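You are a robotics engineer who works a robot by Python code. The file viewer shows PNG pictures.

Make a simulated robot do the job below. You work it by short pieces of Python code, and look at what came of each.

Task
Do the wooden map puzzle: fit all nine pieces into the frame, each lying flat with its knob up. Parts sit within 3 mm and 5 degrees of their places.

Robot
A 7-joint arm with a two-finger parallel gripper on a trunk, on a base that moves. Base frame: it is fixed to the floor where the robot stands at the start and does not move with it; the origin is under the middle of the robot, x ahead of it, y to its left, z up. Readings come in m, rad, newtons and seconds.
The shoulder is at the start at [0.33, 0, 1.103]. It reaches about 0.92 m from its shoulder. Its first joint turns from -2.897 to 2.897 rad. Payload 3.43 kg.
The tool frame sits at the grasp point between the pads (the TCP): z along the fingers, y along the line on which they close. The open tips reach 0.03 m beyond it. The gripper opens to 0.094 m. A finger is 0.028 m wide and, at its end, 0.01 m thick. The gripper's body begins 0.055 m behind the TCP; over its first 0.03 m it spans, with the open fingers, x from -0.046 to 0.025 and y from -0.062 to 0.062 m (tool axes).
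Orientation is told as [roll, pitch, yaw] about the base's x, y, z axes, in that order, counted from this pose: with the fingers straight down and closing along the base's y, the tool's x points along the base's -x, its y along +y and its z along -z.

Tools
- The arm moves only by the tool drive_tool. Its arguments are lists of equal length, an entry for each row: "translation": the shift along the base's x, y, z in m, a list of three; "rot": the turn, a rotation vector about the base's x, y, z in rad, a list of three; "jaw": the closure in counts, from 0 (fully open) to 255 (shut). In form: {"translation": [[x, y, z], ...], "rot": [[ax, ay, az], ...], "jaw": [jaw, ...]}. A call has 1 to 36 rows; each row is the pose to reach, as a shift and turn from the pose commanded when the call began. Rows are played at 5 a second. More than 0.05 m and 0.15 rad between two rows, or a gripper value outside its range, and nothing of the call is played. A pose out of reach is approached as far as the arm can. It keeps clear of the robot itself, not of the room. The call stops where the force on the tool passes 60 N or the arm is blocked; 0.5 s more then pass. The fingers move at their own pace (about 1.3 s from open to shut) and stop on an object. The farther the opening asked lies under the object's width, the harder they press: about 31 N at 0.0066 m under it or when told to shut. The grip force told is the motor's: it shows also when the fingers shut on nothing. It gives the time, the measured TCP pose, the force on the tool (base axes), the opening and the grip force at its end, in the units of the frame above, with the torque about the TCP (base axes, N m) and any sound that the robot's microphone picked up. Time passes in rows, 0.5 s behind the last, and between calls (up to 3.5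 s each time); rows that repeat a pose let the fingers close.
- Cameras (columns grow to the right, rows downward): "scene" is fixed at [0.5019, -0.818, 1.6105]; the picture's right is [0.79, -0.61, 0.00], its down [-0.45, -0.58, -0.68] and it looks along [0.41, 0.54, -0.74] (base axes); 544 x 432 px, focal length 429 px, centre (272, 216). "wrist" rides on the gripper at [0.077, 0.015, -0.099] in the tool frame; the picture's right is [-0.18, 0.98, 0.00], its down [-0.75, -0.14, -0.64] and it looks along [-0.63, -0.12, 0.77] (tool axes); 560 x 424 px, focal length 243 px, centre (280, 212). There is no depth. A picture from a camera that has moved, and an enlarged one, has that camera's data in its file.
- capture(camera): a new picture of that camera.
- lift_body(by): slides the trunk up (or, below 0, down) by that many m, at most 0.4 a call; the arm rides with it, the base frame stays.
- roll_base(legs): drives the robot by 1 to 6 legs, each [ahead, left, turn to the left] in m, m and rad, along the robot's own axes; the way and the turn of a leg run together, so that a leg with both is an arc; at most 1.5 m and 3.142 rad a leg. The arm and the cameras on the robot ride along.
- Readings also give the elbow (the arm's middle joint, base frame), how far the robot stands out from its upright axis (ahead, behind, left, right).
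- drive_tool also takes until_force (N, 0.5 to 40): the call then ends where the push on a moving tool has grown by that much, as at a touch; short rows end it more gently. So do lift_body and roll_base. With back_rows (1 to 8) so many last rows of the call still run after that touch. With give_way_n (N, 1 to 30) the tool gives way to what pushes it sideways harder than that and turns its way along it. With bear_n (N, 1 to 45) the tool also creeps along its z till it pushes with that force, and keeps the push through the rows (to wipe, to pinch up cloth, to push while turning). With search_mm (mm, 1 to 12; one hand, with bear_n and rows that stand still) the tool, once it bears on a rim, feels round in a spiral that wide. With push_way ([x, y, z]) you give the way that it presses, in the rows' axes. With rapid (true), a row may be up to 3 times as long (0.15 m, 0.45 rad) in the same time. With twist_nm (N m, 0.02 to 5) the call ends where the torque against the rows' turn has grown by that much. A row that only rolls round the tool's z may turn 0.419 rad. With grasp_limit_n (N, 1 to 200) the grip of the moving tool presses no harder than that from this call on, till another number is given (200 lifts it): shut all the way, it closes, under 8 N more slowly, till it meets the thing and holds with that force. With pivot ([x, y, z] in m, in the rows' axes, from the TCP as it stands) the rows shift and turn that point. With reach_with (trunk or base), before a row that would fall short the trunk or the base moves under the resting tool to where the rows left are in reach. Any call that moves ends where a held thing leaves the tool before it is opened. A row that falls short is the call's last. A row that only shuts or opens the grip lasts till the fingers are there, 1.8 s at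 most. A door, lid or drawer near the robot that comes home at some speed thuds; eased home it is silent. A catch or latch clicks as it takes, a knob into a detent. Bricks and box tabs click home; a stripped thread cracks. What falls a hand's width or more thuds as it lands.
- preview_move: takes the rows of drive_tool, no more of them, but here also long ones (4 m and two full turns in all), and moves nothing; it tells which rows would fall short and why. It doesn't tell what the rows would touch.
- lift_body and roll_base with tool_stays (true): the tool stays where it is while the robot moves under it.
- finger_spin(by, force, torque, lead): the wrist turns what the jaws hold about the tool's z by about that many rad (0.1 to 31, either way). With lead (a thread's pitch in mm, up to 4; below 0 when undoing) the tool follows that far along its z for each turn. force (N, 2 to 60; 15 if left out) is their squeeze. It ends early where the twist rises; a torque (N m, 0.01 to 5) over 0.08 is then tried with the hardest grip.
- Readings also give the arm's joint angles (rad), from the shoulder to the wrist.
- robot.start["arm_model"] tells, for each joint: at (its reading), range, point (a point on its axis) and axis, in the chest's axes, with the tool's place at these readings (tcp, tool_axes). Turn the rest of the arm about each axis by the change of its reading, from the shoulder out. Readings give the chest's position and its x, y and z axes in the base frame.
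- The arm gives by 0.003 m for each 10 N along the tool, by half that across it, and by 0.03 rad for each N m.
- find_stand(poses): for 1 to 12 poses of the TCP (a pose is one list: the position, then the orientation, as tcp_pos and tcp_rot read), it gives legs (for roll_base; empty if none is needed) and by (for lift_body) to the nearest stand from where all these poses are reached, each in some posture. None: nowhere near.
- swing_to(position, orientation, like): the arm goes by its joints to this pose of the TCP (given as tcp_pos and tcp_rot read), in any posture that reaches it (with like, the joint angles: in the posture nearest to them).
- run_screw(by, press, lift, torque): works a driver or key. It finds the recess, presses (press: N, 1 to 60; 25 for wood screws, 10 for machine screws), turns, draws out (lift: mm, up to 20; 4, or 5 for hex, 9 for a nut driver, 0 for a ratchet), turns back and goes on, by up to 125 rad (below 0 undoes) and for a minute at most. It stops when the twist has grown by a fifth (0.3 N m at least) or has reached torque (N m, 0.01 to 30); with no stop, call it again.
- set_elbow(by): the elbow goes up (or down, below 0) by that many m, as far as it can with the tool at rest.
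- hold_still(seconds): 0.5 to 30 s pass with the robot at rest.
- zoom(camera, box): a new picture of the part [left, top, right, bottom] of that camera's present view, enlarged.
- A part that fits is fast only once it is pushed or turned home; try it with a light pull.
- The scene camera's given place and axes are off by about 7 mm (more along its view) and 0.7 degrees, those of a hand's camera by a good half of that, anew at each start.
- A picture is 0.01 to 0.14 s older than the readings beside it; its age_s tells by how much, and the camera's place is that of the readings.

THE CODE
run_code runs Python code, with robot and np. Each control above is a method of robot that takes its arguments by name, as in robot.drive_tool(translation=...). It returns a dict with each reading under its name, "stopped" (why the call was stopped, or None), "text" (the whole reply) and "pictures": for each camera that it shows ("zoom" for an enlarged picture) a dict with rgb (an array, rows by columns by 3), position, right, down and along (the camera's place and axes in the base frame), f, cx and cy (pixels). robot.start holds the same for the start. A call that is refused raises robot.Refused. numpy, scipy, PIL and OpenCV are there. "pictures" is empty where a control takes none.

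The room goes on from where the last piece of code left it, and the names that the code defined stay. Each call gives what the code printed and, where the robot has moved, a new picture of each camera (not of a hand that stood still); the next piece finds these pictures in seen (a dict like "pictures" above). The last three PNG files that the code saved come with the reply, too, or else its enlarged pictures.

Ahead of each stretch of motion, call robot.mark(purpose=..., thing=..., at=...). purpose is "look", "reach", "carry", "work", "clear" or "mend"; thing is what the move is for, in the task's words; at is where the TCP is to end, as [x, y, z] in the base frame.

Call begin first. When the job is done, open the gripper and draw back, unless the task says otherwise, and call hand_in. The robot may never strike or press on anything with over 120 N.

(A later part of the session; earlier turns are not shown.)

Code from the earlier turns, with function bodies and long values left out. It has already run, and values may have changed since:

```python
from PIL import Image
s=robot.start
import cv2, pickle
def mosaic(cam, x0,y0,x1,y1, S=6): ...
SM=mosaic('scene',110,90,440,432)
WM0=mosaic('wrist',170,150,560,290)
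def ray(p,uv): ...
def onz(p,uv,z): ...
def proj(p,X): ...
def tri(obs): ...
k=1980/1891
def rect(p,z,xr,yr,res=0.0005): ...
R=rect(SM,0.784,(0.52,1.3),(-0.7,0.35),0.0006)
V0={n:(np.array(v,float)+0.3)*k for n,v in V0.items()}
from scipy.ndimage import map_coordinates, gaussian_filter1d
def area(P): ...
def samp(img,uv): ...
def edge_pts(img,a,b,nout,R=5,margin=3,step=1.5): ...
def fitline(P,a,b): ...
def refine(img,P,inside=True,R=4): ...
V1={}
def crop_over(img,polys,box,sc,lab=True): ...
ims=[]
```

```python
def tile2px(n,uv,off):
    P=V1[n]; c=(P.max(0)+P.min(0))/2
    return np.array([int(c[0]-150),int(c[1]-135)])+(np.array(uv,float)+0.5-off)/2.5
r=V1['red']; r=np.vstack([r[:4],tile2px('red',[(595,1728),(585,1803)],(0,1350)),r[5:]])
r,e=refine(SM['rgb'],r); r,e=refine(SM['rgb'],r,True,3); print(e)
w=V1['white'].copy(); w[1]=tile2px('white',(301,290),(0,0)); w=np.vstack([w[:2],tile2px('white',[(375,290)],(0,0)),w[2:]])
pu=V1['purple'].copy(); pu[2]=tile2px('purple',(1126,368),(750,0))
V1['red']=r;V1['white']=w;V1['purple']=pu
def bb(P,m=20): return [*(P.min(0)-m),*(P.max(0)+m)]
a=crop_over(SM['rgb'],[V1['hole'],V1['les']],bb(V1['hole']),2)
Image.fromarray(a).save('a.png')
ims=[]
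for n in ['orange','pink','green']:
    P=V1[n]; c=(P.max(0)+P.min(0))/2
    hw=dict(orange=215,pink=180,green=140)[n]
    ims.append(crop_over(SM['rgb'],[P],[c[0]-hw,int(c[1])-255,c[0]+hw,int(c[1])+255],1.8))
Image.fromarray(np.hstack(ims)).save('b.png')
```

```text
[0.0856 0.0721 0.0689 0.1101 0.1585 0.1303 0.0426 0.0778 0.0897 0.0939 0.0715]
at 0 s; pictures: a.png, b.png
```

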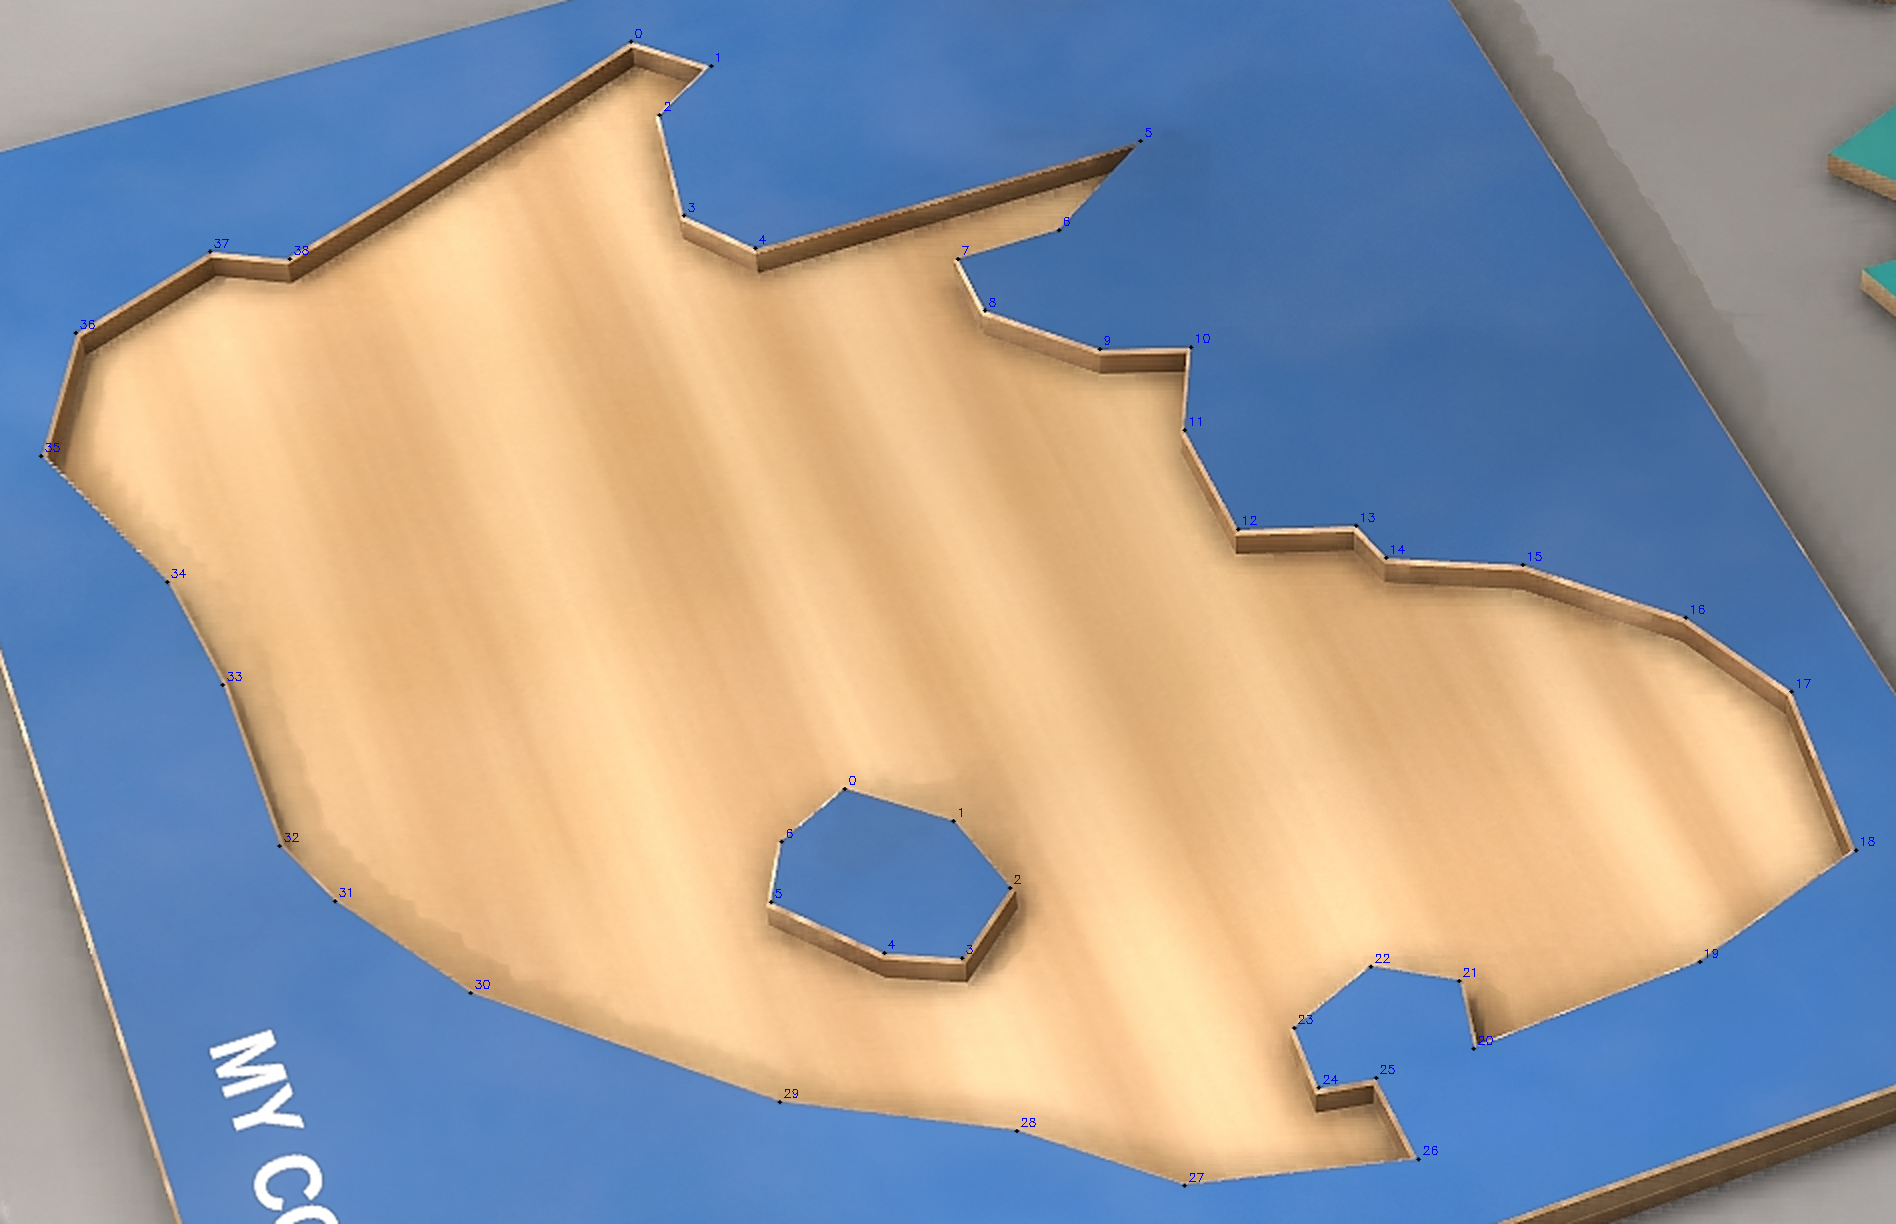

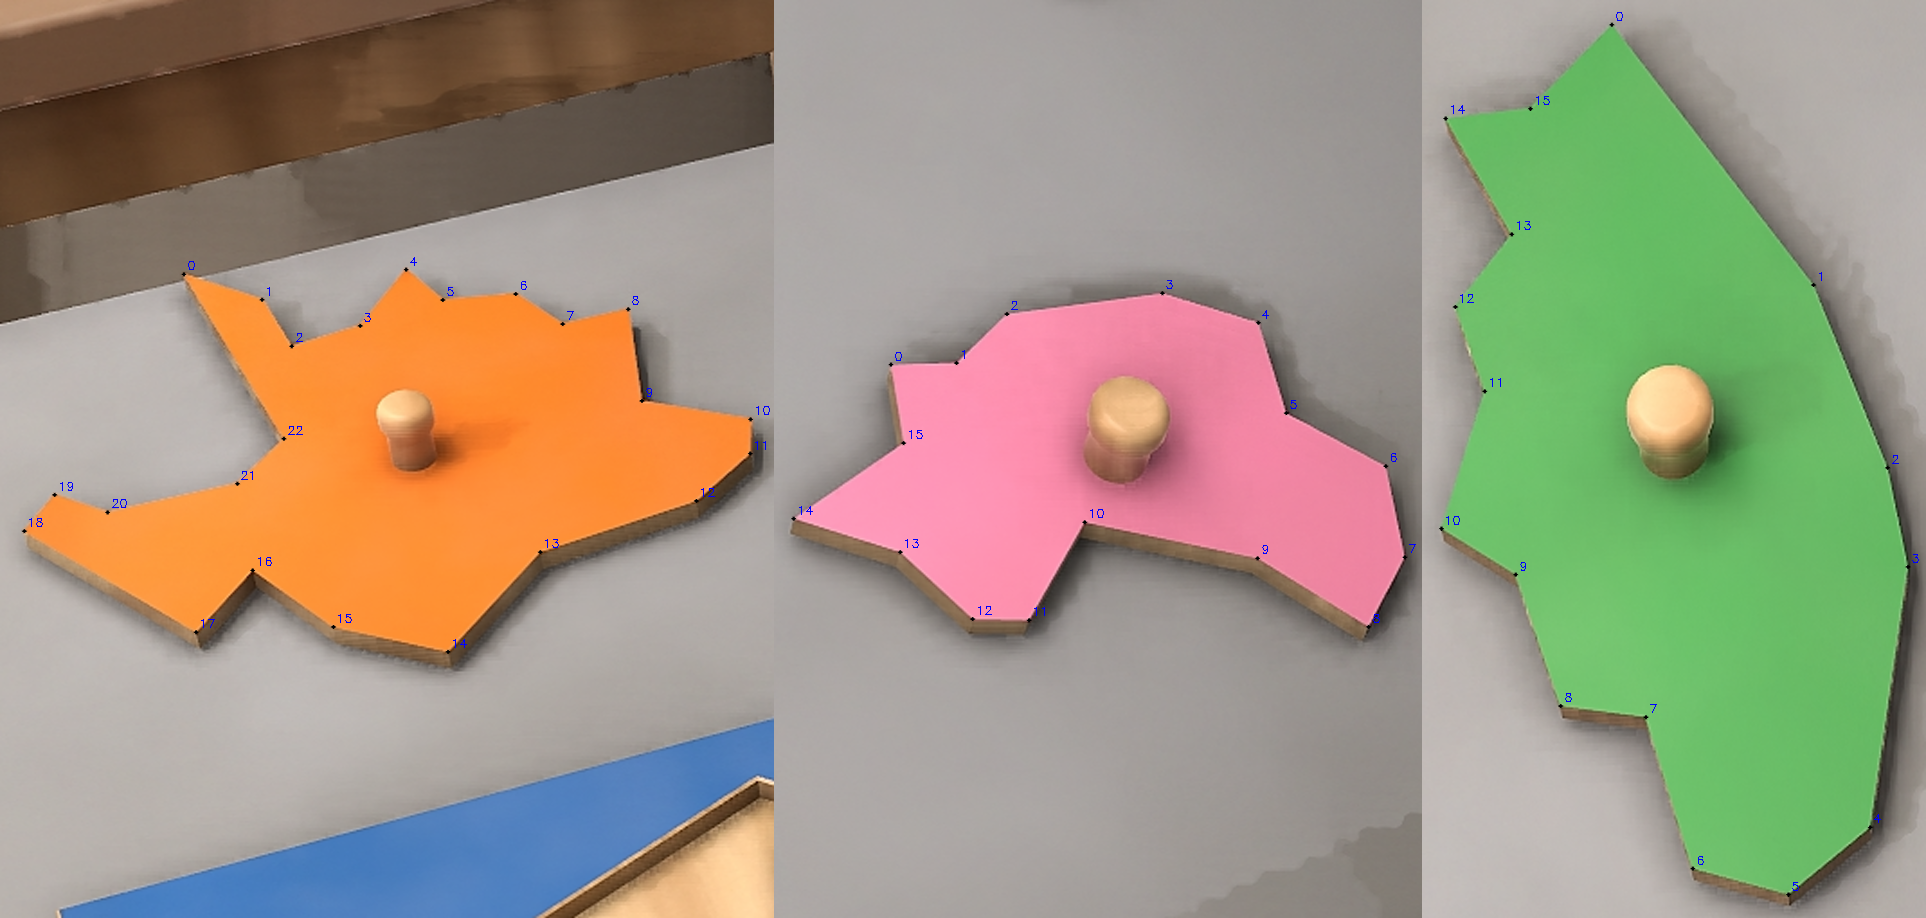

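```python
from scipy.ndimage import distance_transform_edt
from scipy.optimize import least_squares
names=['orange','purple','green','yellow','pink','red','teal','brown','white']
ZP,ZF=0.784,0.790
W={n:onz(SM,V1[n],ZP if n in names else ZF)[:,:2] for n in V1}
def R2(a): return np.array([[np.cos(a),-np.sin(a)],[np.sin(a),np.cos(a)]])
def dens(P,st=0.002,m=0.0):
    o=[]
    for i in range(len(P)):
        a,b=P[i],P[(i+1)%len(P)];L=np.linalg.norm(b-a)
        if L<=2*m: continue
        n=max(int((L-2*m)/st),1); o.append(a+np.outer((m+(np.arange(n)+0.5)/n*(L-2*m))/L,b-a))
    return np.vstack(o)
def sd(P,X): # signed distance, + inside
    a=P;b=np.roll(P,-1,0);e=b-a
    d=X[:,None]-a[None]; t=np.clip((d*e).sum(-1)/(e*e).sum(-1),0,1)
    dist=np.linalg.norm(d-t[...,None]*e,axis=-1).min(1)
    c=((a[None,:,1]>X[:,None,1])!=(b[None,:,1]>X[:,None,1]))&(X[:,None,0]<a[None,:,0]+(X[:,None,1]-a[None,:,1])*e[None,:,0]/(e[None,:,1]+1e-15))
    return np.where(c.sum(1)%2==1,dist,-dist)
def free(X,placed,Wd=None):
    Wd=Wd or W
    d=np.minimum(sd(Wd['hole'],X),-sd(Wd['les'],X))
    for P in placed: d=np.minimum(d,-sd(P,X))
    return d
placed={};sol={}
while len(placed)<9:
    best=[]
    gx=np.arange(0.6,1.15,0.0008);gy=np.arange(-0.45,0.12,0.0008)
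    G=np.stack(np.meshgrid(gx,gy,indexing='ij'),-1).reshape(-1,2)
    D=np.concatenate([free(G[i:i+40000],placed.values()) for i in range(0,len(G),40000)]).reshape(len(gx),len(gy))
    TV=np.vstack([W['hole'],W['les']]+list(placed.values()))
    for n in names:
        if n in placed: continue
        P=W[n];c=P.mean(0);X=dens(P,0.004)-c;bs=(-1e9,)
        for a in np.radians(np.arange(-180,180,2)):
            Xr=X@R2(a).T;Pr=(P-c)@R2(a).T
            T=(TV[:,None]-Pr[None,::2]).reshape(-1,2)
            Y=T[:,None]+Xr[None]
            d=D[np.clip(((Y[...,0]-0.6)/0.0008+.5).astype(int),0,len(gx)-1),np.clip(((Y[...,1]+0.45)/0.0008+.5).astype(int),0,len(gy)-1)]
            sc=(np.abs(d-0.001)<0.004).mean(1)-5*(d<-0.004).mean(1)
            j=sc.argmax()
            if sc[j]>bs[0]: bs=(sc[j],n,a,T[j])
        best.append(bs)
    best.sort(key=lambda b:-b[0]); sc,n,a,T=best[0]
    P=W[n];c=P.mean(0);X=dens(P)-c
    r=least_squares(lambda q:np.minimum(free(X@R2(q[2]).T+q[:2],placed.values()),0.006)-0.002,[*T,a],loss='cauchy',f_scale=0.001,x_scale=[1,1,20])
    placed[n]=(P-c)@R2(r.x[2]).T+r.x[:2]; sol[n]=r.x
    print(n,round(sc,2),r.x[:2],np.degrees(r.x[2]),[(b[1],round(b[0],2)) for b in best[1:]])
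COL=dict(orange=(255,140,40),purple=(130,70,170),green=(90,190,90),yellow=(250,215,50),pink=(255,140,180),red=(215,60,60),teal=(50,150,145),brown=(150,90,55),white=(230,230,230))
def draw(Wd,placed,fn,res=0.00025):
    x1,y1=1.04,0.05
    im=np.full((int(0.34/res),int(0.44/res),3),(70,120,190),np.uint8)
    f=lambda P:(np.stack([(y1-P[:,1])/res,(x1-P[:,0])/res],1)*16).astype(np.int32)
    cv2.fillPoly(im,[f(Wd['hole'])],(0,0,0),cv2.LINE_AA,4);cv2.fillPoly(im,[f(Wd['les'])],(70,120,190),cv2.LINE_AA,4)
    for n,P in placed.items():
        cv2.fillPoly(im,[f(P)],COL[n],cv2.LINE_AA,4)
    Image.fromarray(im).save(fn)
draw(W,placed,'lay.png')
```

```text
white 0.9 [ 0.8345 -0.2391] 114.55318544779996 [('brown', np.float64(0.69)), ('red', np.float64(0.62)), ('green', np.float64(0.58)), ('orange', np.float64(0.5)), ('purple', np.float64(0.46)), ('yellow', np.float64(0.46)), ('pink', np.float64(0.46)), ('teal', np.float64(0.45))]
brown 0.72 [ 0.8429 -0.2956] 28.35987435212695 [('red', np.float64(0.62)), ('green', np.float64(0.58)), ('orange', np.float64(0.5)), ('teal', np.float64(0.47)), ('purple', np.float64(0.46)), ('yellow', np.float64(0.46)), ('pink', np.float64(0.46))]
green 0.65 [ 0.7867 -0.1784] -150.08213261461066 [('red', np.float64(0.62)), ('teal', np.float64(0.53)), ('orange', np.float64(0.5)), ('purple', np.float64(0.46)), ('yellow', np.float64(0.46)), ('pink', np.float64(0.46))]
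red 0.62 [ 0.9643 -0.2895] -142.8304750191182 [('purple', np.float64(0.61)), ('orange', np.float64(0.55)), ('teal', np.float64(0.53)), ('yellow', np.float64(0.46)), ('pink', np.float64(0.46))]
teal 0.77 [ 0.9084 -0.302 ] 77.03006308915747 [('purple', np.float64(0.61)), ('orange', np.float64(0.55)), ('pink', np.float64(0.49)), ('yellow', np.float64(0.46))]
purple 0.61 [ 0.7982 -0.0571] -110.1377593509811 [('orange', np.float64(0.55)), ('yellow', np.float64(0.55)), ('pink', np.float64(0.49))]
orange 0.8 [ 0.891  -0.0914] -95.92733350457189 [('yellow', np.float64(0.55)), ('pink', np.float64(0.49))]
yellow 0.78 [ 0.8632 -0.2213] -79.64118902687851 [('pink', np.float64(0.71))]
pink 0.9 [ 0.9324 -0.1976] 125.74346434704283 []
at 0 s; pictures: lay.png
```

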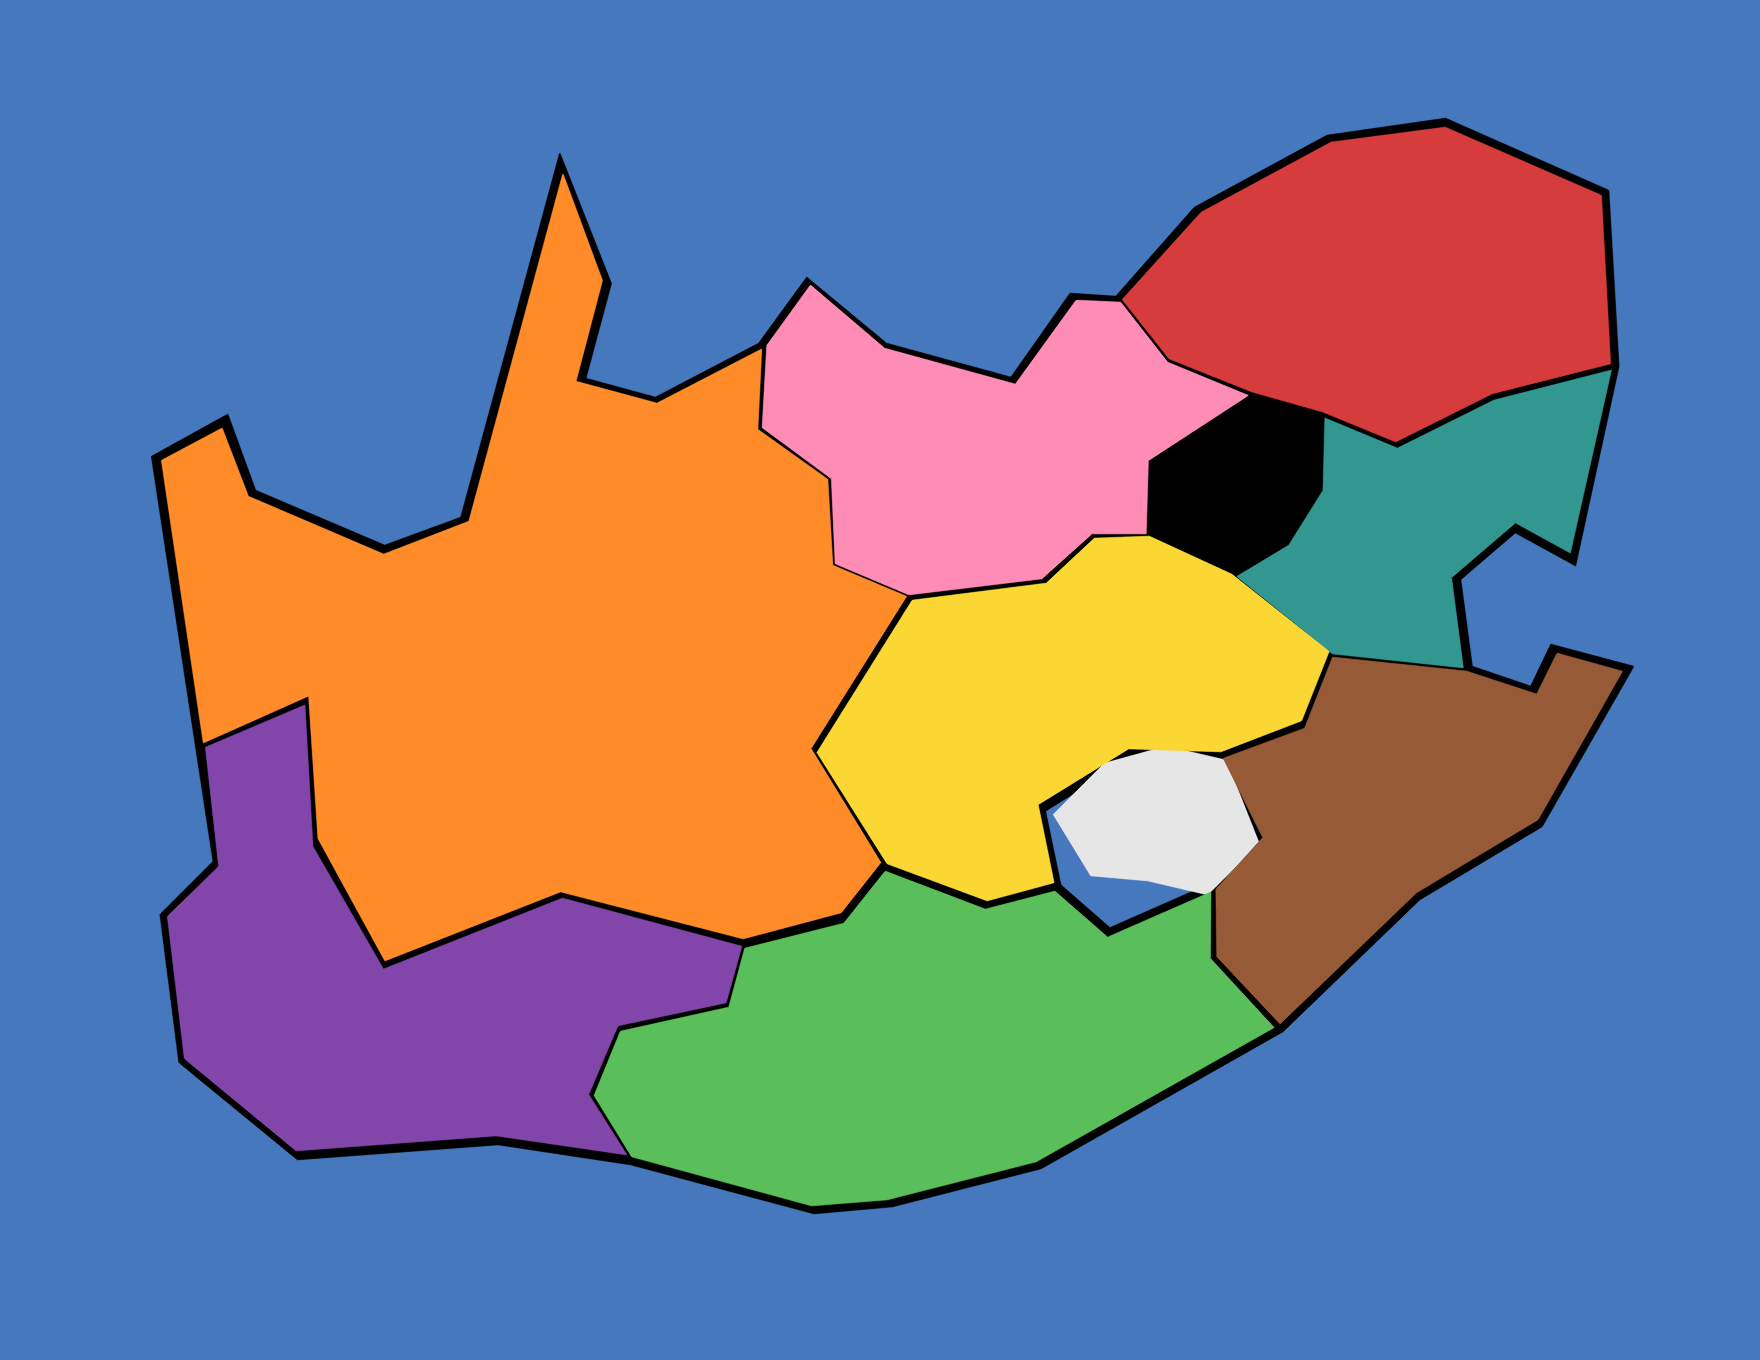

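```python
from scipy.spatial.transform import Rotation as Rot
oth=[placed[n] for n in names if n!='white']
P=W['white'];c=P.mean(0);X=dens(P)-c;res=[]
for a in range(-180,180,20):
    r=least_squares(lambda q:free(X@R2(q[2]).T+q[:2],oth)-0.001,[1.04-480*.00025,0.05-1240*.00025,np.radians(a)],x_scale=[1,1,20])
    res.append((r.cost,r.x))
res.sort(key=lambda r:r[0]); print([(round(c_*1e6,1),round(np.degrees(x[2]))) for c_,x in res])
sol['white']=res[0][1];placed['white']=(P-c)@R2(sol['white'][2]).T+sol['white'][:2]
# edge pairs
def edges(P): return [(P[i],P[(i+1)%len(P)]) for i in range(len(P))]
allp=dict(placed);allp['hole']=W['hole'];allp['les']=W['les']
pairs=[]
for n in names:
    for i,(a,b) in enumerate(edges(placed[n])):
        found=0
        for m,Q in allp.items():
            if m==n: continue
            for j,(c_,d_) in enumerate(edges(Q)):
                e=min(np.linalg.norm(a-c_)+np.linalg.norm(b-d_),np.linalg.norm(a-d_)+np.linalg.norm(b-c_))
                t=(d_-c_)/np.linalg.norm(d_-c_);nn=np.array([t[1],-t[0]]);L=np.linalg.norm(d_-c_)
                sub=abs((a-c_)@nn)<0.004 and abs((b-c_)@nn)<0.004 and -0.005<(a-c_)@t<L+0.005 and -0.005<(b-c_)@t<L+0.005
                if e<0.009 or sub:
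                    found+=1
                    if m in('hole','les') or names.index(m)>names.index(n): pairs.append((n,i,m,j))
        if found!=1: print('edge',n,i,found)
print(len(pairs))
def camadj(p,rv,dt=(0,0,0)):
    q=dict(p);Rm=Rot.from_rotvec(rv).as_matrix()
    A=np.stack([p['right'],p['down'],p['along']],1);U,_,Vt=np.linalg.svd(A);A=Rm@U@Vt
    q['right'],q['down'],q['along']=A.T;q['position']=np.array(p['position'])+dt
    return q
def gaps(A):
    out=[]
    for n,i,m,j in pairs:
        a,b=A[n][i],A[n][(i+1)%len(A[n])];c_,d_=A[m][j],A[m][(j+1)%len(A[m])]
        t=(d_-c_)/np.linalg.norm(d_-c_);nn=np.array([t[1],-t[0]])*np.sign(area(A[m]))*(-1 if m=='hole' else 1)
        out+= [(0.8*a+0.2*b-c_)@nn,(0.2*a+0.8*b-c_)@nn]
    return np.array(out)
isf=np.repeat([m in('hole','les') for _,_,m,_ in pairs],2)
def model(x):
    cam=camadj(SM,[x[27],x[28],0])
    Wd={n:onz(cam,V1[n],ZP if n in names else ZP+x[29])[:,:2] for n in V1}
    A=dict(Wd)
    for i,n in enumerate(names): A[n]=(Wd[n]-Wd[n].mean(0))@R2(x[3*i+2]).T+x[3*i:3*i+2]
    return Wd,A
def resf(x):
    Wd,A=model(x);g=gaps(A)-np.where(isf,x[31],x[30])
    O=Wd['outer'];e=np.roll(O,-1,0)-O;e/=np.linalg.norm(e,axis=1,keepdims=True)
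    return np.concatenate([g*1000,(e*np.roll(e,1,0)).sum(1)*400,[(x[29]-0.005)*100]])
x0=np.concatenate([sol[n] for n in names]+[[0,0,0.006,0.001,0.002]])
r=least_squares(resf,x0,x_scale='jac');r=least_squares(resf,r.x,loss='soft_l1',f_scale=0.1,x_scale='jac')
print(np.degrees(r.x[27:29]),r.x[29:]*1000,np.std(r.fun),r.fun[-5:])
for q in np.argsort(-np.abs(r.fun[:-5]))[:10]: print(pairs[q//2],r.fun[q])
Wd,A=model(r.x);XL=r.x
print({n:round(np.degrees(r.x[3*i+2]),2) for i,n in enumerate(names)})
print(np.linalg.norm(np.roll(Wd['outer'],-1,0)-Wd['outer'],axis=1))
draw(A,{n:A[n] for n in names},'lay.png')
```

```text
[(np.float64(3.5), -23), (np.float64(3.5), -23), (np.float64(3.5), -23), (np.float64(3.5), -23), (np.float64(3.5), -23), (np.float64(3.5), -23), (np.float64(3.5), -23), (np.float64(3.5), -23), (np.float64(3.5), -23), (np.float64(122.6), 158), (np.float64(122.6), -202), (np.float64(122.6), -202), (np.float64(122.6), -202), (np.float64(122.6), -202), (np.float64(125.8), 151), (np.float64(125.8), 152), (np.float64(125.8), 152), (np.float64(125.8), 152)]
edge yellow 1 0
edge pink 14 0
85
[-0.0697  0.2531] [6.1454 1.2472 2.1568] 0.10903008476814464 [-0.0018 -0.1171  0.0761  0.0428  0.1145]
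('orange', 14, 'purple', 1) 0.5773906061723642
('orange', 0, 'hole', 5) -0.44115290284956443
('purple', 13, 'hole', 38) 0.42216225962058307
('brown', 7, 'hole', 23) -0.28449598055719
('orange', 19, 'hole', 1) 0.24174870564207035
('orange', 17, 'hole', 38) 0.24043335004958347
('orange', 15, 'purple', 0) 0.2296455099439667
('purple', 11, 'hole', 36) 0.22707975684814474
('orange', 17, 'hole', 38) 0.22386089286264427
('orange', 9, 'yellow', 9) 0.21675755316981218
{'orange': np.float64(-96.01), 'purple': np.float64(-110.08), 'green': np.float64(-150.04), 'yellow': np.float64(-79.87), 'pink': np.float64(126.23), 'red': np.float64(-142.75), 'teal': np.float64(77.25), 'brown': np.float64(28.17), 'white': np.float64(-21.86)}
[0.3646 0.4088 0.3645 0.4087]
at 0 s; pictures: lay.png
```

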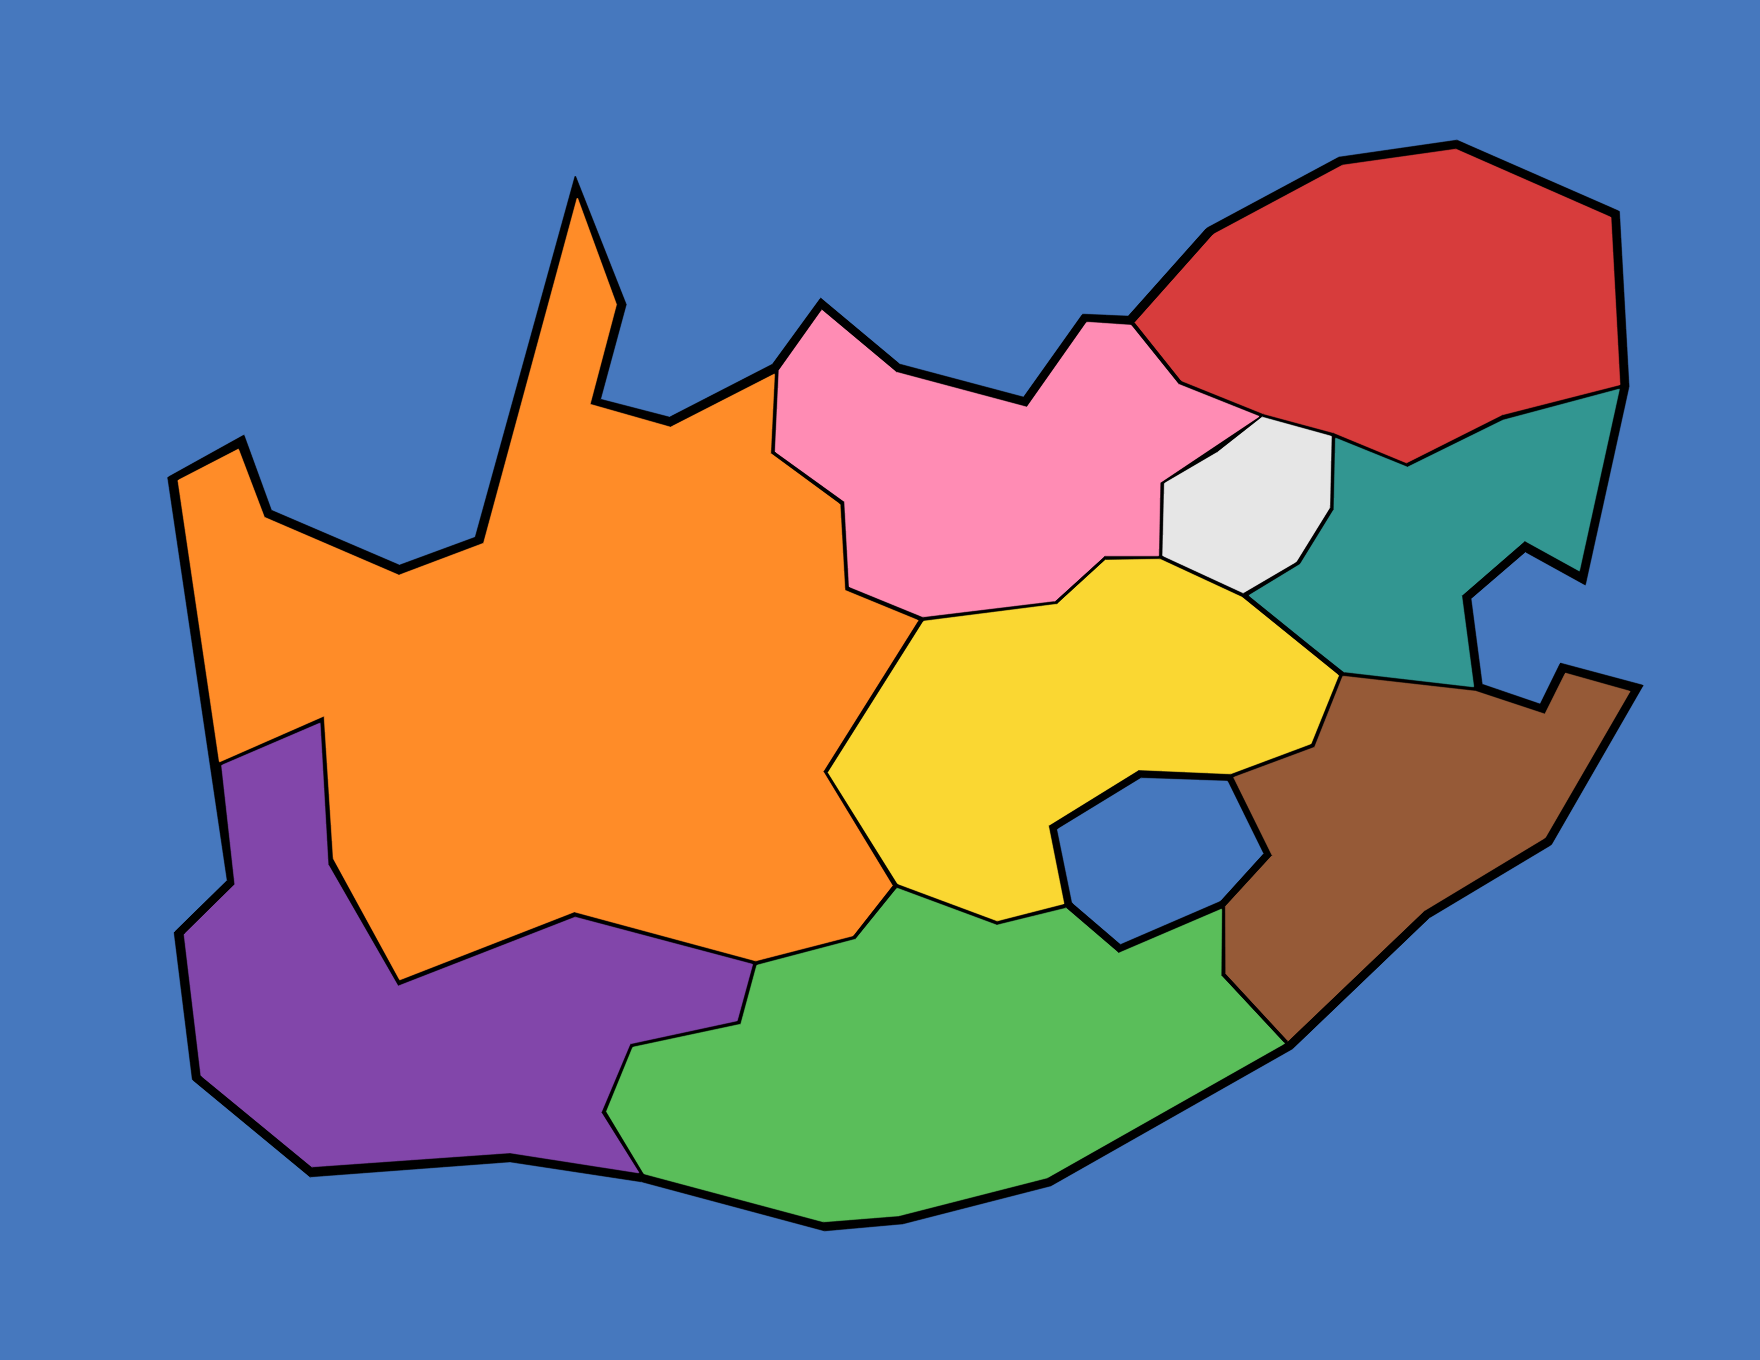

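```python
SC=camadj(SM,[XL[27],XL[28],0]); ZF=ZP+XL[29]
K0=dict(orange=(403,312),white=(693,309),purple=(908,285),brown=(1102,387),teal=(1230,558),red=(1488,870),yellow=(1059,1205),pink=(1543,1254),green=(762,1563))
K0={n:onz(SC,np.array(v)*k,ZP)[0,:2] for n,v in K0.items()}
def circ(c,r,z,n=40):
    a=np.linspace(0,2*np.pi,n,endpoint=False);return np.stack([c[0]+r*np.cos(a),c[1]+r*np.sin(a),np.full(n,z)],1)
def knobview(K,rs,rh,h1,h2):
    ims=[]
    for n in names:
        c=proj(SC,[*K[n],ZP+0.01])[0].astype(int)
        ims.append(crop_over(SC['rgb'],[proj(SC,circ(K[n],rs,ZP)),proj(SC,circ(K[n],rh,ZP+h1)),proj(SC,circ(K[n],rh*0.7,ZP+h2))],[c[0]-45,c[1]-45,c[0]+45,c[1]+45],6,False))
    Image.fromarray(np.vstack([np.hstack(ims[i:i+3]) for i in(0,3,6)])).save('a.png')
knobview(K0,0.007,0.008,0.017,0.021)
print(K0)
def tf(n,X,x=None):
    x=XL if x is None else x;i=names.index(n)
    return (X-Wd[n].mean(0))@R2(x[3*i+2]).T+x[3*i:3*i+2]
KT={n:tf(n,K0[n]) for n in names};print(KT)
print(robot.find_stand(poses=[[*K0[n],0.82,0,0,0] for n in names]+[[*KT[n],0.82,0,0,0] for n in('green','purple','brown')])['text'])
```

```text
{'orange': array([0.9195, 0.1909]), 'white': array([1.0442, 0.0973]), 'purple': array([1.1483, 0.043 ]), 'brown': array([ 1.1761, -0.0872]), 'teal': array([ 1.142, -0.223]), 'red': array([ 1.0988, -0.4352]), 'yellow': array([ 0.8464, -0.4498]), 'pink': array([ 0.9782, -0.5787]), 'green': array([ 0.6737, -0.4966])}
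{'orange': array([ 0.8734, -0.0935]), 'purple': array([ 0.7872, -0.0252]), 'green': array([ 0.7751, -0.1834]), 'yellow': array([ 0.8588, -0.2161]), 'pink': array([ 0.923 , -0.1972]), 'red': array([ 0.9639, -0.3012]), 'teal': array([ 0.9044, -0.3086]), 'brown': array([ 0.8345, -0.2968]), 'white': array([ 0.9151, -0.2608])}
legs: [[0.3, -0.15, 0.0]]
by: 0.1
at 0 s; pictures: scene, wrist, a.png
```

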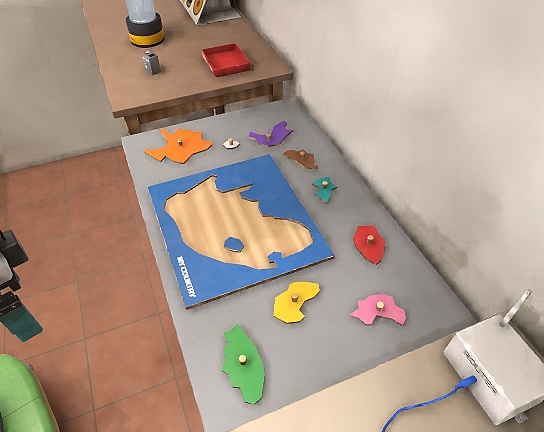

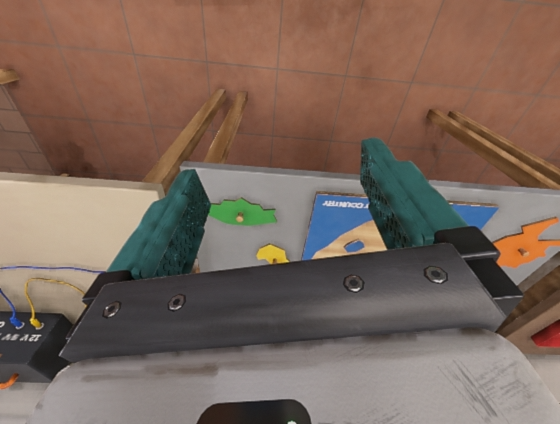

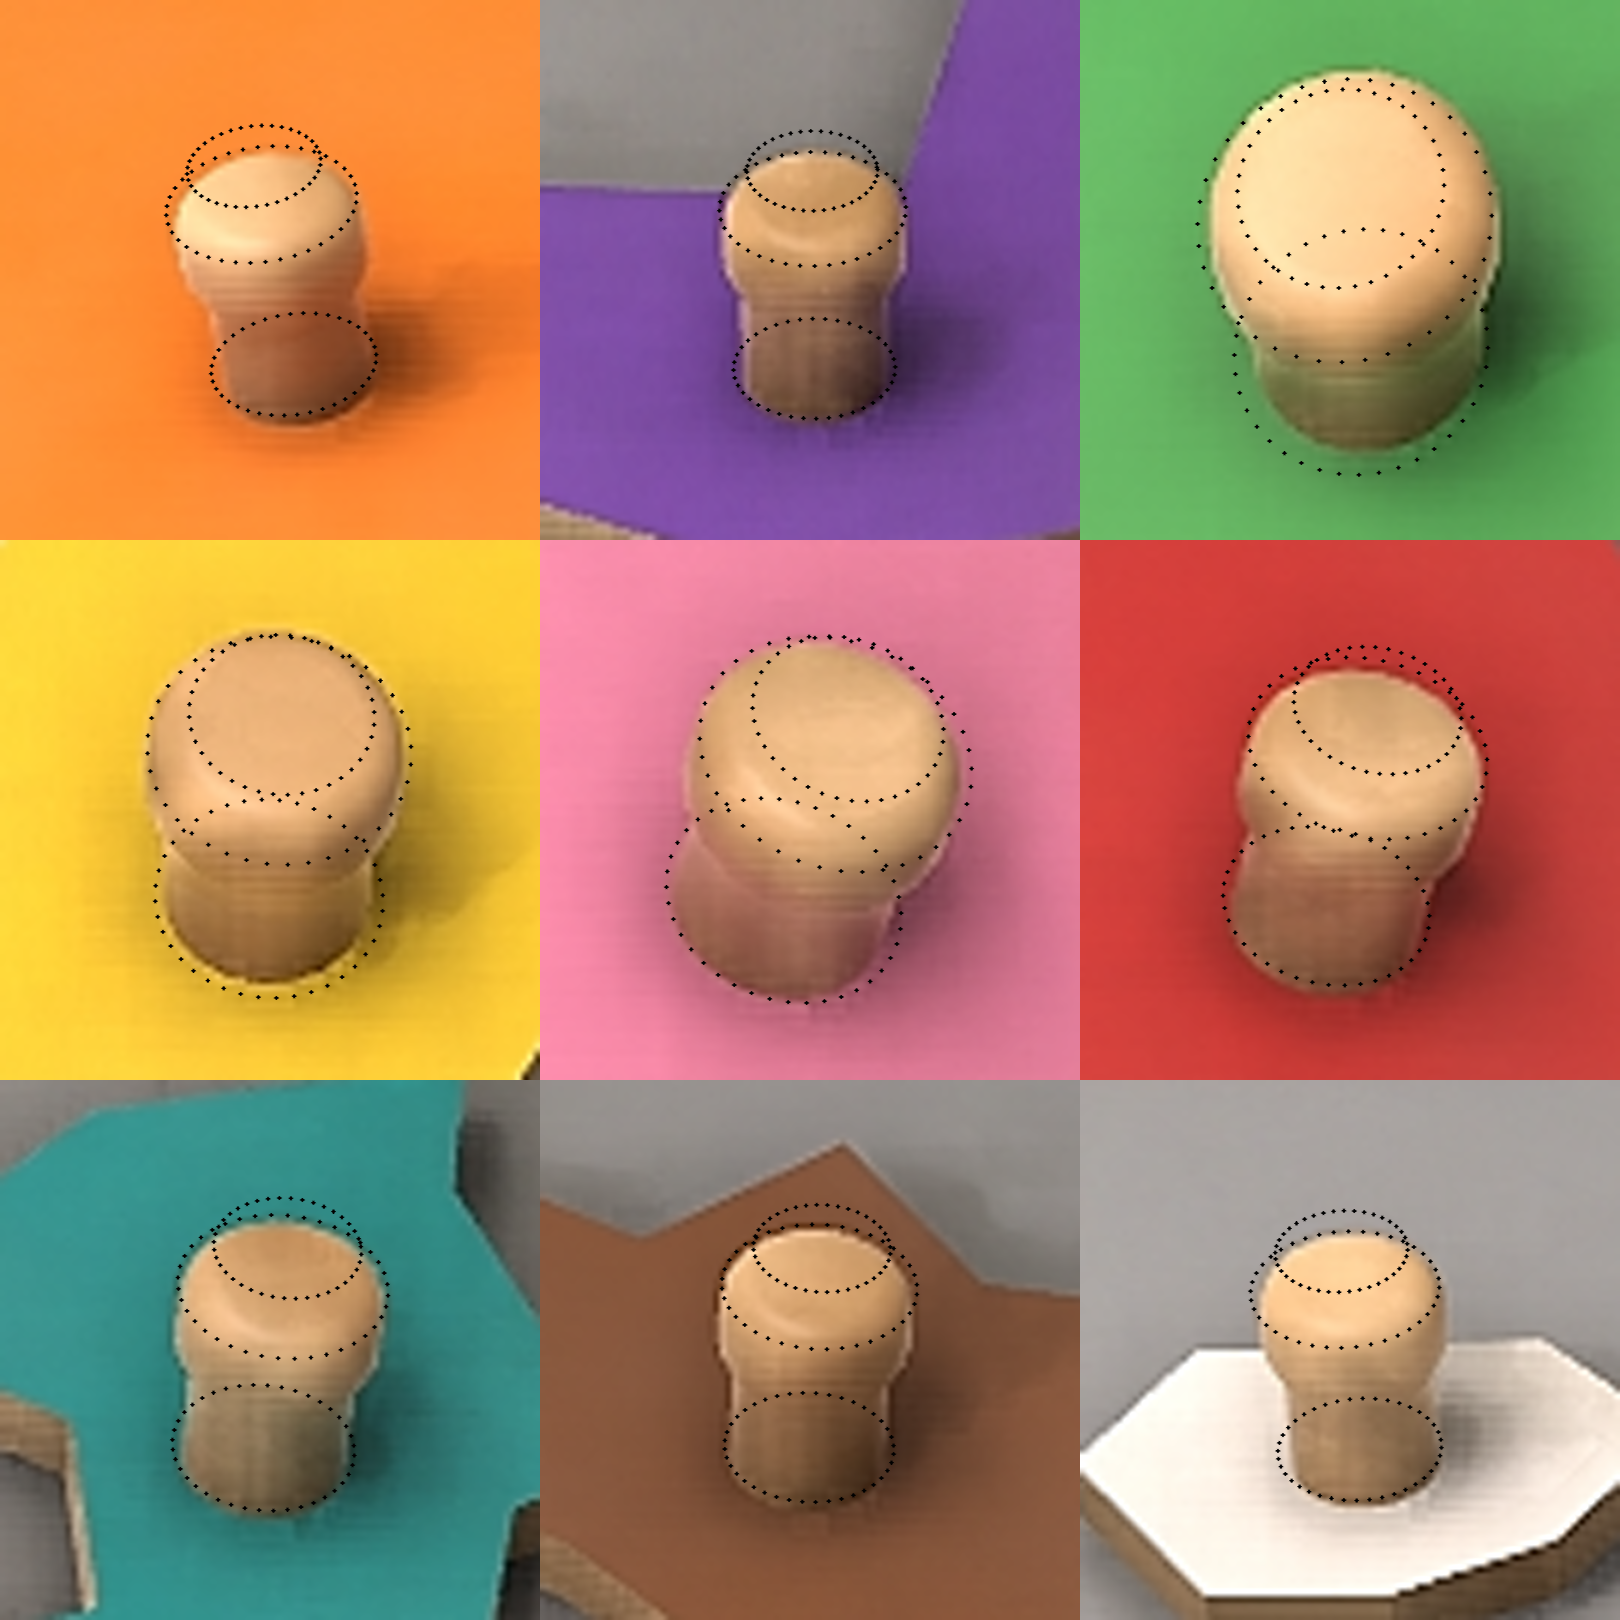

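```python
ext=dict(orange=(150,426,173,367),purple=(152,424,723,908),green=(70,450,1211,1498),yellow=(630,982,146,403),pink=(642,1001,688,959),red=(670,995,1241,1482),teal=(1223,1519,175,384),brown=(1228,1508,720,913),white=(1234,1506,1259,1447))
E={}
for i,n in enumerate(names):
    c=proj(SC,[*K0[n],ZP+0.01])[0].astype(int);ox,oy=540*(i%3),540*(i//3);e=np.array(ext[n],float)+0.5
    E[n]=np.array([(e[0]-oy)/6+c[1]-45,(e[1]-oy)/6+c[1]-45,(e[2]-ox)/6+c[0]-45,(e[3]-ox)/6+c[0]-45])
def kres(x):
    o=[]
    for i,n in enumerate(names):
        c=x[2*i:2*i+2];rh,h2=x[18:]
        top=np.vstack([proj(SC,circ(c,rh*0.65,ZP+h2)),proj(SC,circ(c,rh*0.87,ZP+h2-0.0012)),proj(SC,circ(c,rh,ZP+h2-0.004))])
        o+=list(np.array([top[:,1].min(),proj(SC,circ(c,0.0064,ZP))[:,1].max(),top[:,0].min(),top[:,0].max()])-E[n])
    return o
r=least_squares(kres,np.concatenate([K0[n] for n in names]+[[0.008,0.02]]),x_scale='jac');print(r.x[18:],np.std(r.fun))
K={n:r.x[2*i:2*i+2] for i,n in enumerate(names)};KT={n:tf(n,K[n]) for n in names}
DA={n:XL[3*i+2] for i,n in enumerate(names)}
def centroid(P):
    c=P[:,0]*np.roll(P[:,1],-1)-np.roll(P[:,0],-1)*P[:,1];return ((P+np.roll(P,-1,0))*c[:,None]).sum(0)/(3*c.sum())
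for n in names: print(n,K[n],KT[n],np.degrees(DA[n]).round(1),(centroid(Wd[n])-K[n])*1000,abs(area(Wd[n]))*0.006*700)
am=s['arm_model'];Q0=np.array(am['at']);RNG=np.array(am['range']);PT=np.array(am['point']);AX=np.array(am['axis']);AX/=np.linalg.norm(AX,axis=1,keepdims=True)
def rv2m(v): return cv2.Rodrigues(np.asarray(v,float))[0]
def fk(q):
    Rm=np.eye(3);t=np.zeros(3);ps=[];ax=[]
    for i in range(7):
        ps.append(Rm@PT[i]+t);ax.append(Rm@AX[i])
        Ri=rv2m(AX[i]*(q[i]-Q0[i]));t=t+Rm@(PT[i]-Ri@PT[i]);Rm=Rm@Ri
    return Rm@np.array(am['tcp'])+t,Rm@np.array(am['tool_axes']).T,np.array(ps),np.array(ax)
p_,R_,ps,ax=fk(np.zeros(7));print(p_,R_,ps,ax,sep='\n')
for q4 in(0.035,0.3,0.5,0.8,1.2,2.0,2.565):
    q=Q0.copy();q[3]=q4;print(q4,np.linalg.norm(fk(q)[2][5]))
```

```text
[0.0079 0.0199] 0.19486658405968044
orange [0.919  0.1888] [ 0.8713 -0.0928] -96.0 [-0.1342 -0.5315] 0.07668294819115642
purple [1.1477 0.0417] [ 0.7863 -0.0242] -110.1 [26.9749 12.4676] 0.03131254090360619
green [ 0.6745 -0.4963] [ 0.7746 -0.1841] -150.0 [-0.1423 -0.1891] 0.0367002468008005
yellow [ 0.8465 -0.4493] [ 0.8593 -0.2161] -79.9 [-0.1051 -0.164 ] 0.026826977705992516
pink [ 0.9775 -0.5787] [ 0.9234 -0.1978] 126.2 [ 0.0288 -0.0687] 0.02266213780293861
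red [ 1.0975 -0.4361] [ 0.9644 -0.2997] -142.7 [-0.0295 -0.1315] 0.027108960627358594
teal [ 1.1408 -0.2242] [ 0.9052 -0.31  ] 77.3 [ 0.2532 -0.0591] 0.014470784154595477
brown [ 1.175  -0.0882] [ 0.834  -0.2983] 28.2 [-0.2671 -0.2019] 0.02021314800726526
white [1.0439 0.0957] [ 0.9142 -0.2622] -21.9 [-0.1742 -0.1759] 0.005442811870923991
[-0.     -0.0646 -0.9047]
[[-1.      0.0002  0.0001]
 [ 0.0002  1.     -0.0001]
 [-0.0001 -0.0001 -1.    ]]
[[-0.0001  0.0001  0.1002]
 [-0.0001  0.0001  0.0002]
 [-0.0001  0.0001 -0.1111]
 [ 0.0375  0.     -0.3708]
 [-0.      0.     -0.476 ]
 [-0.     -0.0646 -0.6997]
 [-0.     -0.0646 -0.7697]]
[[ 0.0001 -0.0001 -1.    ]
 [-0.0001 -1.      0.0001]
 [ 0.0001 -0.0001 -1.    ]
 [-0.0001 -1.      0.0001]
 [-0.     -0.0001 -1.    ]
 [-0.0002 -1.      0.0001]
 [ 0.0001 -0.0001 -1.    ]]
0.035 0.7031272227214368
0.3 0.6971400385233648
0.5 0.6845606972466635
0.8 0.6530034523771161
1.2 0.5884567027862643
2.0 0.3934564231233463
2.565 0.21835790589781065
at 0 s; pictures: none, as the robot has not moved
```

```python
R0=np.diag([-1.,1,-1])
def Rz(a): return rv2m([0,0,a])
def ik(p,Rt,q,qref=None,it=60):
    q=q.copy();qref=Q0 if qref is None else qref
    for _ in range(it):
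        pp,RR,ps,ax=fk(q)
        e=np.concatenate([p-pp,Rot.from_matrix(Rt@RR.T).as_rotvec()])
        J=np.vstack([np.cross(ax,pp-ps).T,ax.T])
        Jp=J.T@np.linalg.inv(J@J.T+1e-5*np.eye(6))
        g=np.zeros(7);g[1]=(qref[1]-q[1])*0.5
        dq=Jp@e+(np.eye(7)-Jp@J)@g
        q+=dq*min(1,0.3/max(np.abs(dq).max(),1e-9))
    return q,np.linalg.norm(e[:3])
for sh in([0.56,-0.12,1.10],[0.56,-0.12,1.18]):
    print(sh)
    for n in names:
        for lab,P in(('pick',K[n]),('place',KT[n])):
            q,e=ik(np.array([*P,0.84])-sh,R0,Q0)
            print(n,lab,np.round(q,2),round(e,4),'yaw range',np.degrees([q[6]-3,q[6]+3]).round(),(fk(q)[2][3]+sh).round(2))
print(onz(SC,np.array([(1055,42),(1890,1085),(63,273),(543,1955)])*k,0.778))
```

```text
[0.56, -0.12, 1.1]
orange pick [ 0.02  1.94 -2.15  1.69 -1.21  0.99  4.59] 0.0 yaw range [ 91. 435.] [ 0.91 -0.1   1.21]
orange place [ 0.87  1.94 -2.01  2.23 -1.52  1.01  4.4 ] 0.0 yaw range [ 80. 424.] [ 0.81 -0.37  1.22]
purple pick [ 0.15  1.9  -2.45  1.11 -0.78  1.03  3.72] 0.0 yaw range [ 41. 385.] [ 0.92 -0.15  1.19]
purple place [ 0.61  1.94 -1.99  2.44 -1.64  1.02  4.91] 0.0 yaw range [110. 453.] [ 0.87 -0.29  1.22]
green pick [ 2.14  1.94 -2.06  1.97 -1.38  1.    2.83] 0.0 yaw range [-10. 334.] [ 0.4  -0.44  1.22]
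green place [ 1.3   1.94 -2.    2.5  -1.68  1.03  4.29] 0.0 yaw range [ 74. 418.] [ 0.69 -0.45  1.22]
yellow pick [ 1.65  1.94 -2.1   1.82 -1.29  1.    3.13] 0.0 yaw range [  7. 351.] [ 0.56 -0.47  1.22]
yellow place [ 1.27  1.94 -2.01  2.23 -1.52  1.01  4.  ] 0.0 yaw range [ 57. 401.] [ 0.7  -0.45  1.22]
pink pick [ 1.23  1.88 -2.48  1.05 -0.74  1.05  2.58] 0.0 yaw range [-24. 320.] [ 0.7  -0.45  1.19]
pink place [ 1.1   1.94 -2.04  2.04 -1.42  1.    3.95] 0.0 yaw range [ 54. 398.] [ 0.75 -0.42  1.22]
red pick [ 0.92  1.88 -2.49  1.04 -0.73  1.05  2.87] 0.0 yaw range [ -8. 336.] [ 0.8  -0.39  1.18]
red place [ 1.2   1.94 -2.11  1.8  -1.28  1.    3.55] 0.0 yaw range [ 32. 375.] [ 0.72 -0.44  1.22]
teal pick [ 0.65  1.91 -2.39  1.21 -0.86  1.02  3.34] 0.0 yaw range [ 19. 363.] [ 0.86 -0.32  1.2 ]
teal place [ 1.36  1.94 -2.06  1.97 -1.38  1.    3.6 ] 0.0 yaw range [ 34. 378.] [ 0.67 -0.46  1.22]
brown pick [ 0.35  1.89 -2.47  1.08 -0.75  1.04  3.48] 0.0 yaw range [ 27. 371.] [ 0.91 -0.22  1.19]
brown place [ 1.52  1.94 -2.01  2.19 -1.5   1.01  3.7 ] 0.0 yaw range [ 40. 384.] [ 0.61 -0.47  1.22]
white pick [ 0.2   1.93 -2.24  1.47 -1.06  0.99  4.13] 0.0 yaw range [ 65. 409.] [ 0.91 -0.16  1.21]
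white place [ 1.26  1.94 -2.05  2.01 -1.4   1.    3.75] 0.0 yaw range [ 43. 387.] [ 0.7  -0.45  1.22]
[0.56, -0.12, 1.18]
orange pick [-0.14  1.92 -2.45  1.63 -1.11  0.73  4.55] 0.0 yaw range [ 89. 432.] [ 0.91 -0.04  1.28]
orange place [ 0.66  1.94 -2.33  2.16 -1.66  0.75  4.53] 0.0 yaw range [ 88. 432.] [ 0.86 -0.32  1.29]
purple pick [ 0.04  1.82 -2.72  1.08 -0.56  0.85  3.61] 0.0 yaw range [ 35. 379.] [ 0.93 -0.12  1.24]
purple place [ 0.35  1.93 -2.35  2.36 -1.88  0.78  5.14] 0.0 yaw range [122. 466.] [ 0.9  -0.22  1.29]
green pick [ 1.95  1.93 -2.37  1.9  -1.39  0.73  2.86] 0.0 yaw range [ -8. 336.] [ 0.45 -0.46  1.29]
green place [ 1.02  1.93 -2.36  2.42 -1.96  0.79  4.56] 0.0 yaw range [ 89. 433.] [ 0.77 -0.41  1.29]
yellow pick [ 1.48  1.93 -2.41  1.76 -1.25  0.72  3.12] 0.0 yaw range [  7. 351.] [ 0.62 -0.47  1.28]
yellow place [ 1.05  1.94 -2.33  2.15 -1.65  0.75  4.13] 0.0 yaw range [ 65. 408.] [ 0.76 -0.42  1.29]
pink pick [ 1.11  1.8  -2.75  1.02 -0.51  0.87  2.47] 0.0 yaw range [-30. 313.] [ 0.74 -0.44  1.23]
pink place [ 0.91  1.93 -2.35  1.97 -1.47  0.73  4.01] 0.0 yaw range [ 58. 401.] [ 0.8  -0.38  1.29]
red pick [ 0.81  1.8  -2.76  1.   -0.49  0.88  2.76] 0.0 yaw range [-14. 330.] [ 0.83 -0.38  1.23]
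red place [ 1.03  1.93 -2.41  1.74 -1.22  0.72  3.53] 0.0 yaw range [ 31. 374.] [ 0.77 -0.41  1.28]
teal pick [ 0.53  1.85 -2.67  1.17 -0.64  0.82  3.23] 0.0 yaw range [ 13. 357.] [ 0.89 -0.29  1.25]
teal place [ 1.18  1.93 -2.37  1.9  -1.39  0.73  3.63] 0.0 yaw range [ 36. 380.] [ 0.72 -0.44  1.29]
brown pick [ 0.24  1.81 -2.73  1.04 -0.53  0.86  3.37] 0.0 yaw range [ 21. 365.] [ 0.92 -0.19  1.23]
brown place [ 1.31  1.94 -2.33  2.11 -1.61  0.74  3.81] 0.0 yaw range [ 46. 390.] [ 0.68 -0.46  1.29]
white pick [ 0.05  1.89 -2.54  1.43 -0.9   0.75  4.05] 0.0 yaw range [ 60. 404.] [ 0.92 -0.12  1.27]
white place [ 1.07  1.93 -2.36  1.94 -1.43  0.73  3.8 ] 0.0 yaw range [ 46. 389.] [ 0.75 -0.42  1.29]
[[ 1.3705  0.1858  0.778 ]
 [ 1.1499 -0.6095  0.778 ]
 [ 0.7912  0.3436  0.778 ]
 [ 0.5473 -0.5566  0.778 ]]
at 0 s; pictures: none, as the robot has not moved
```

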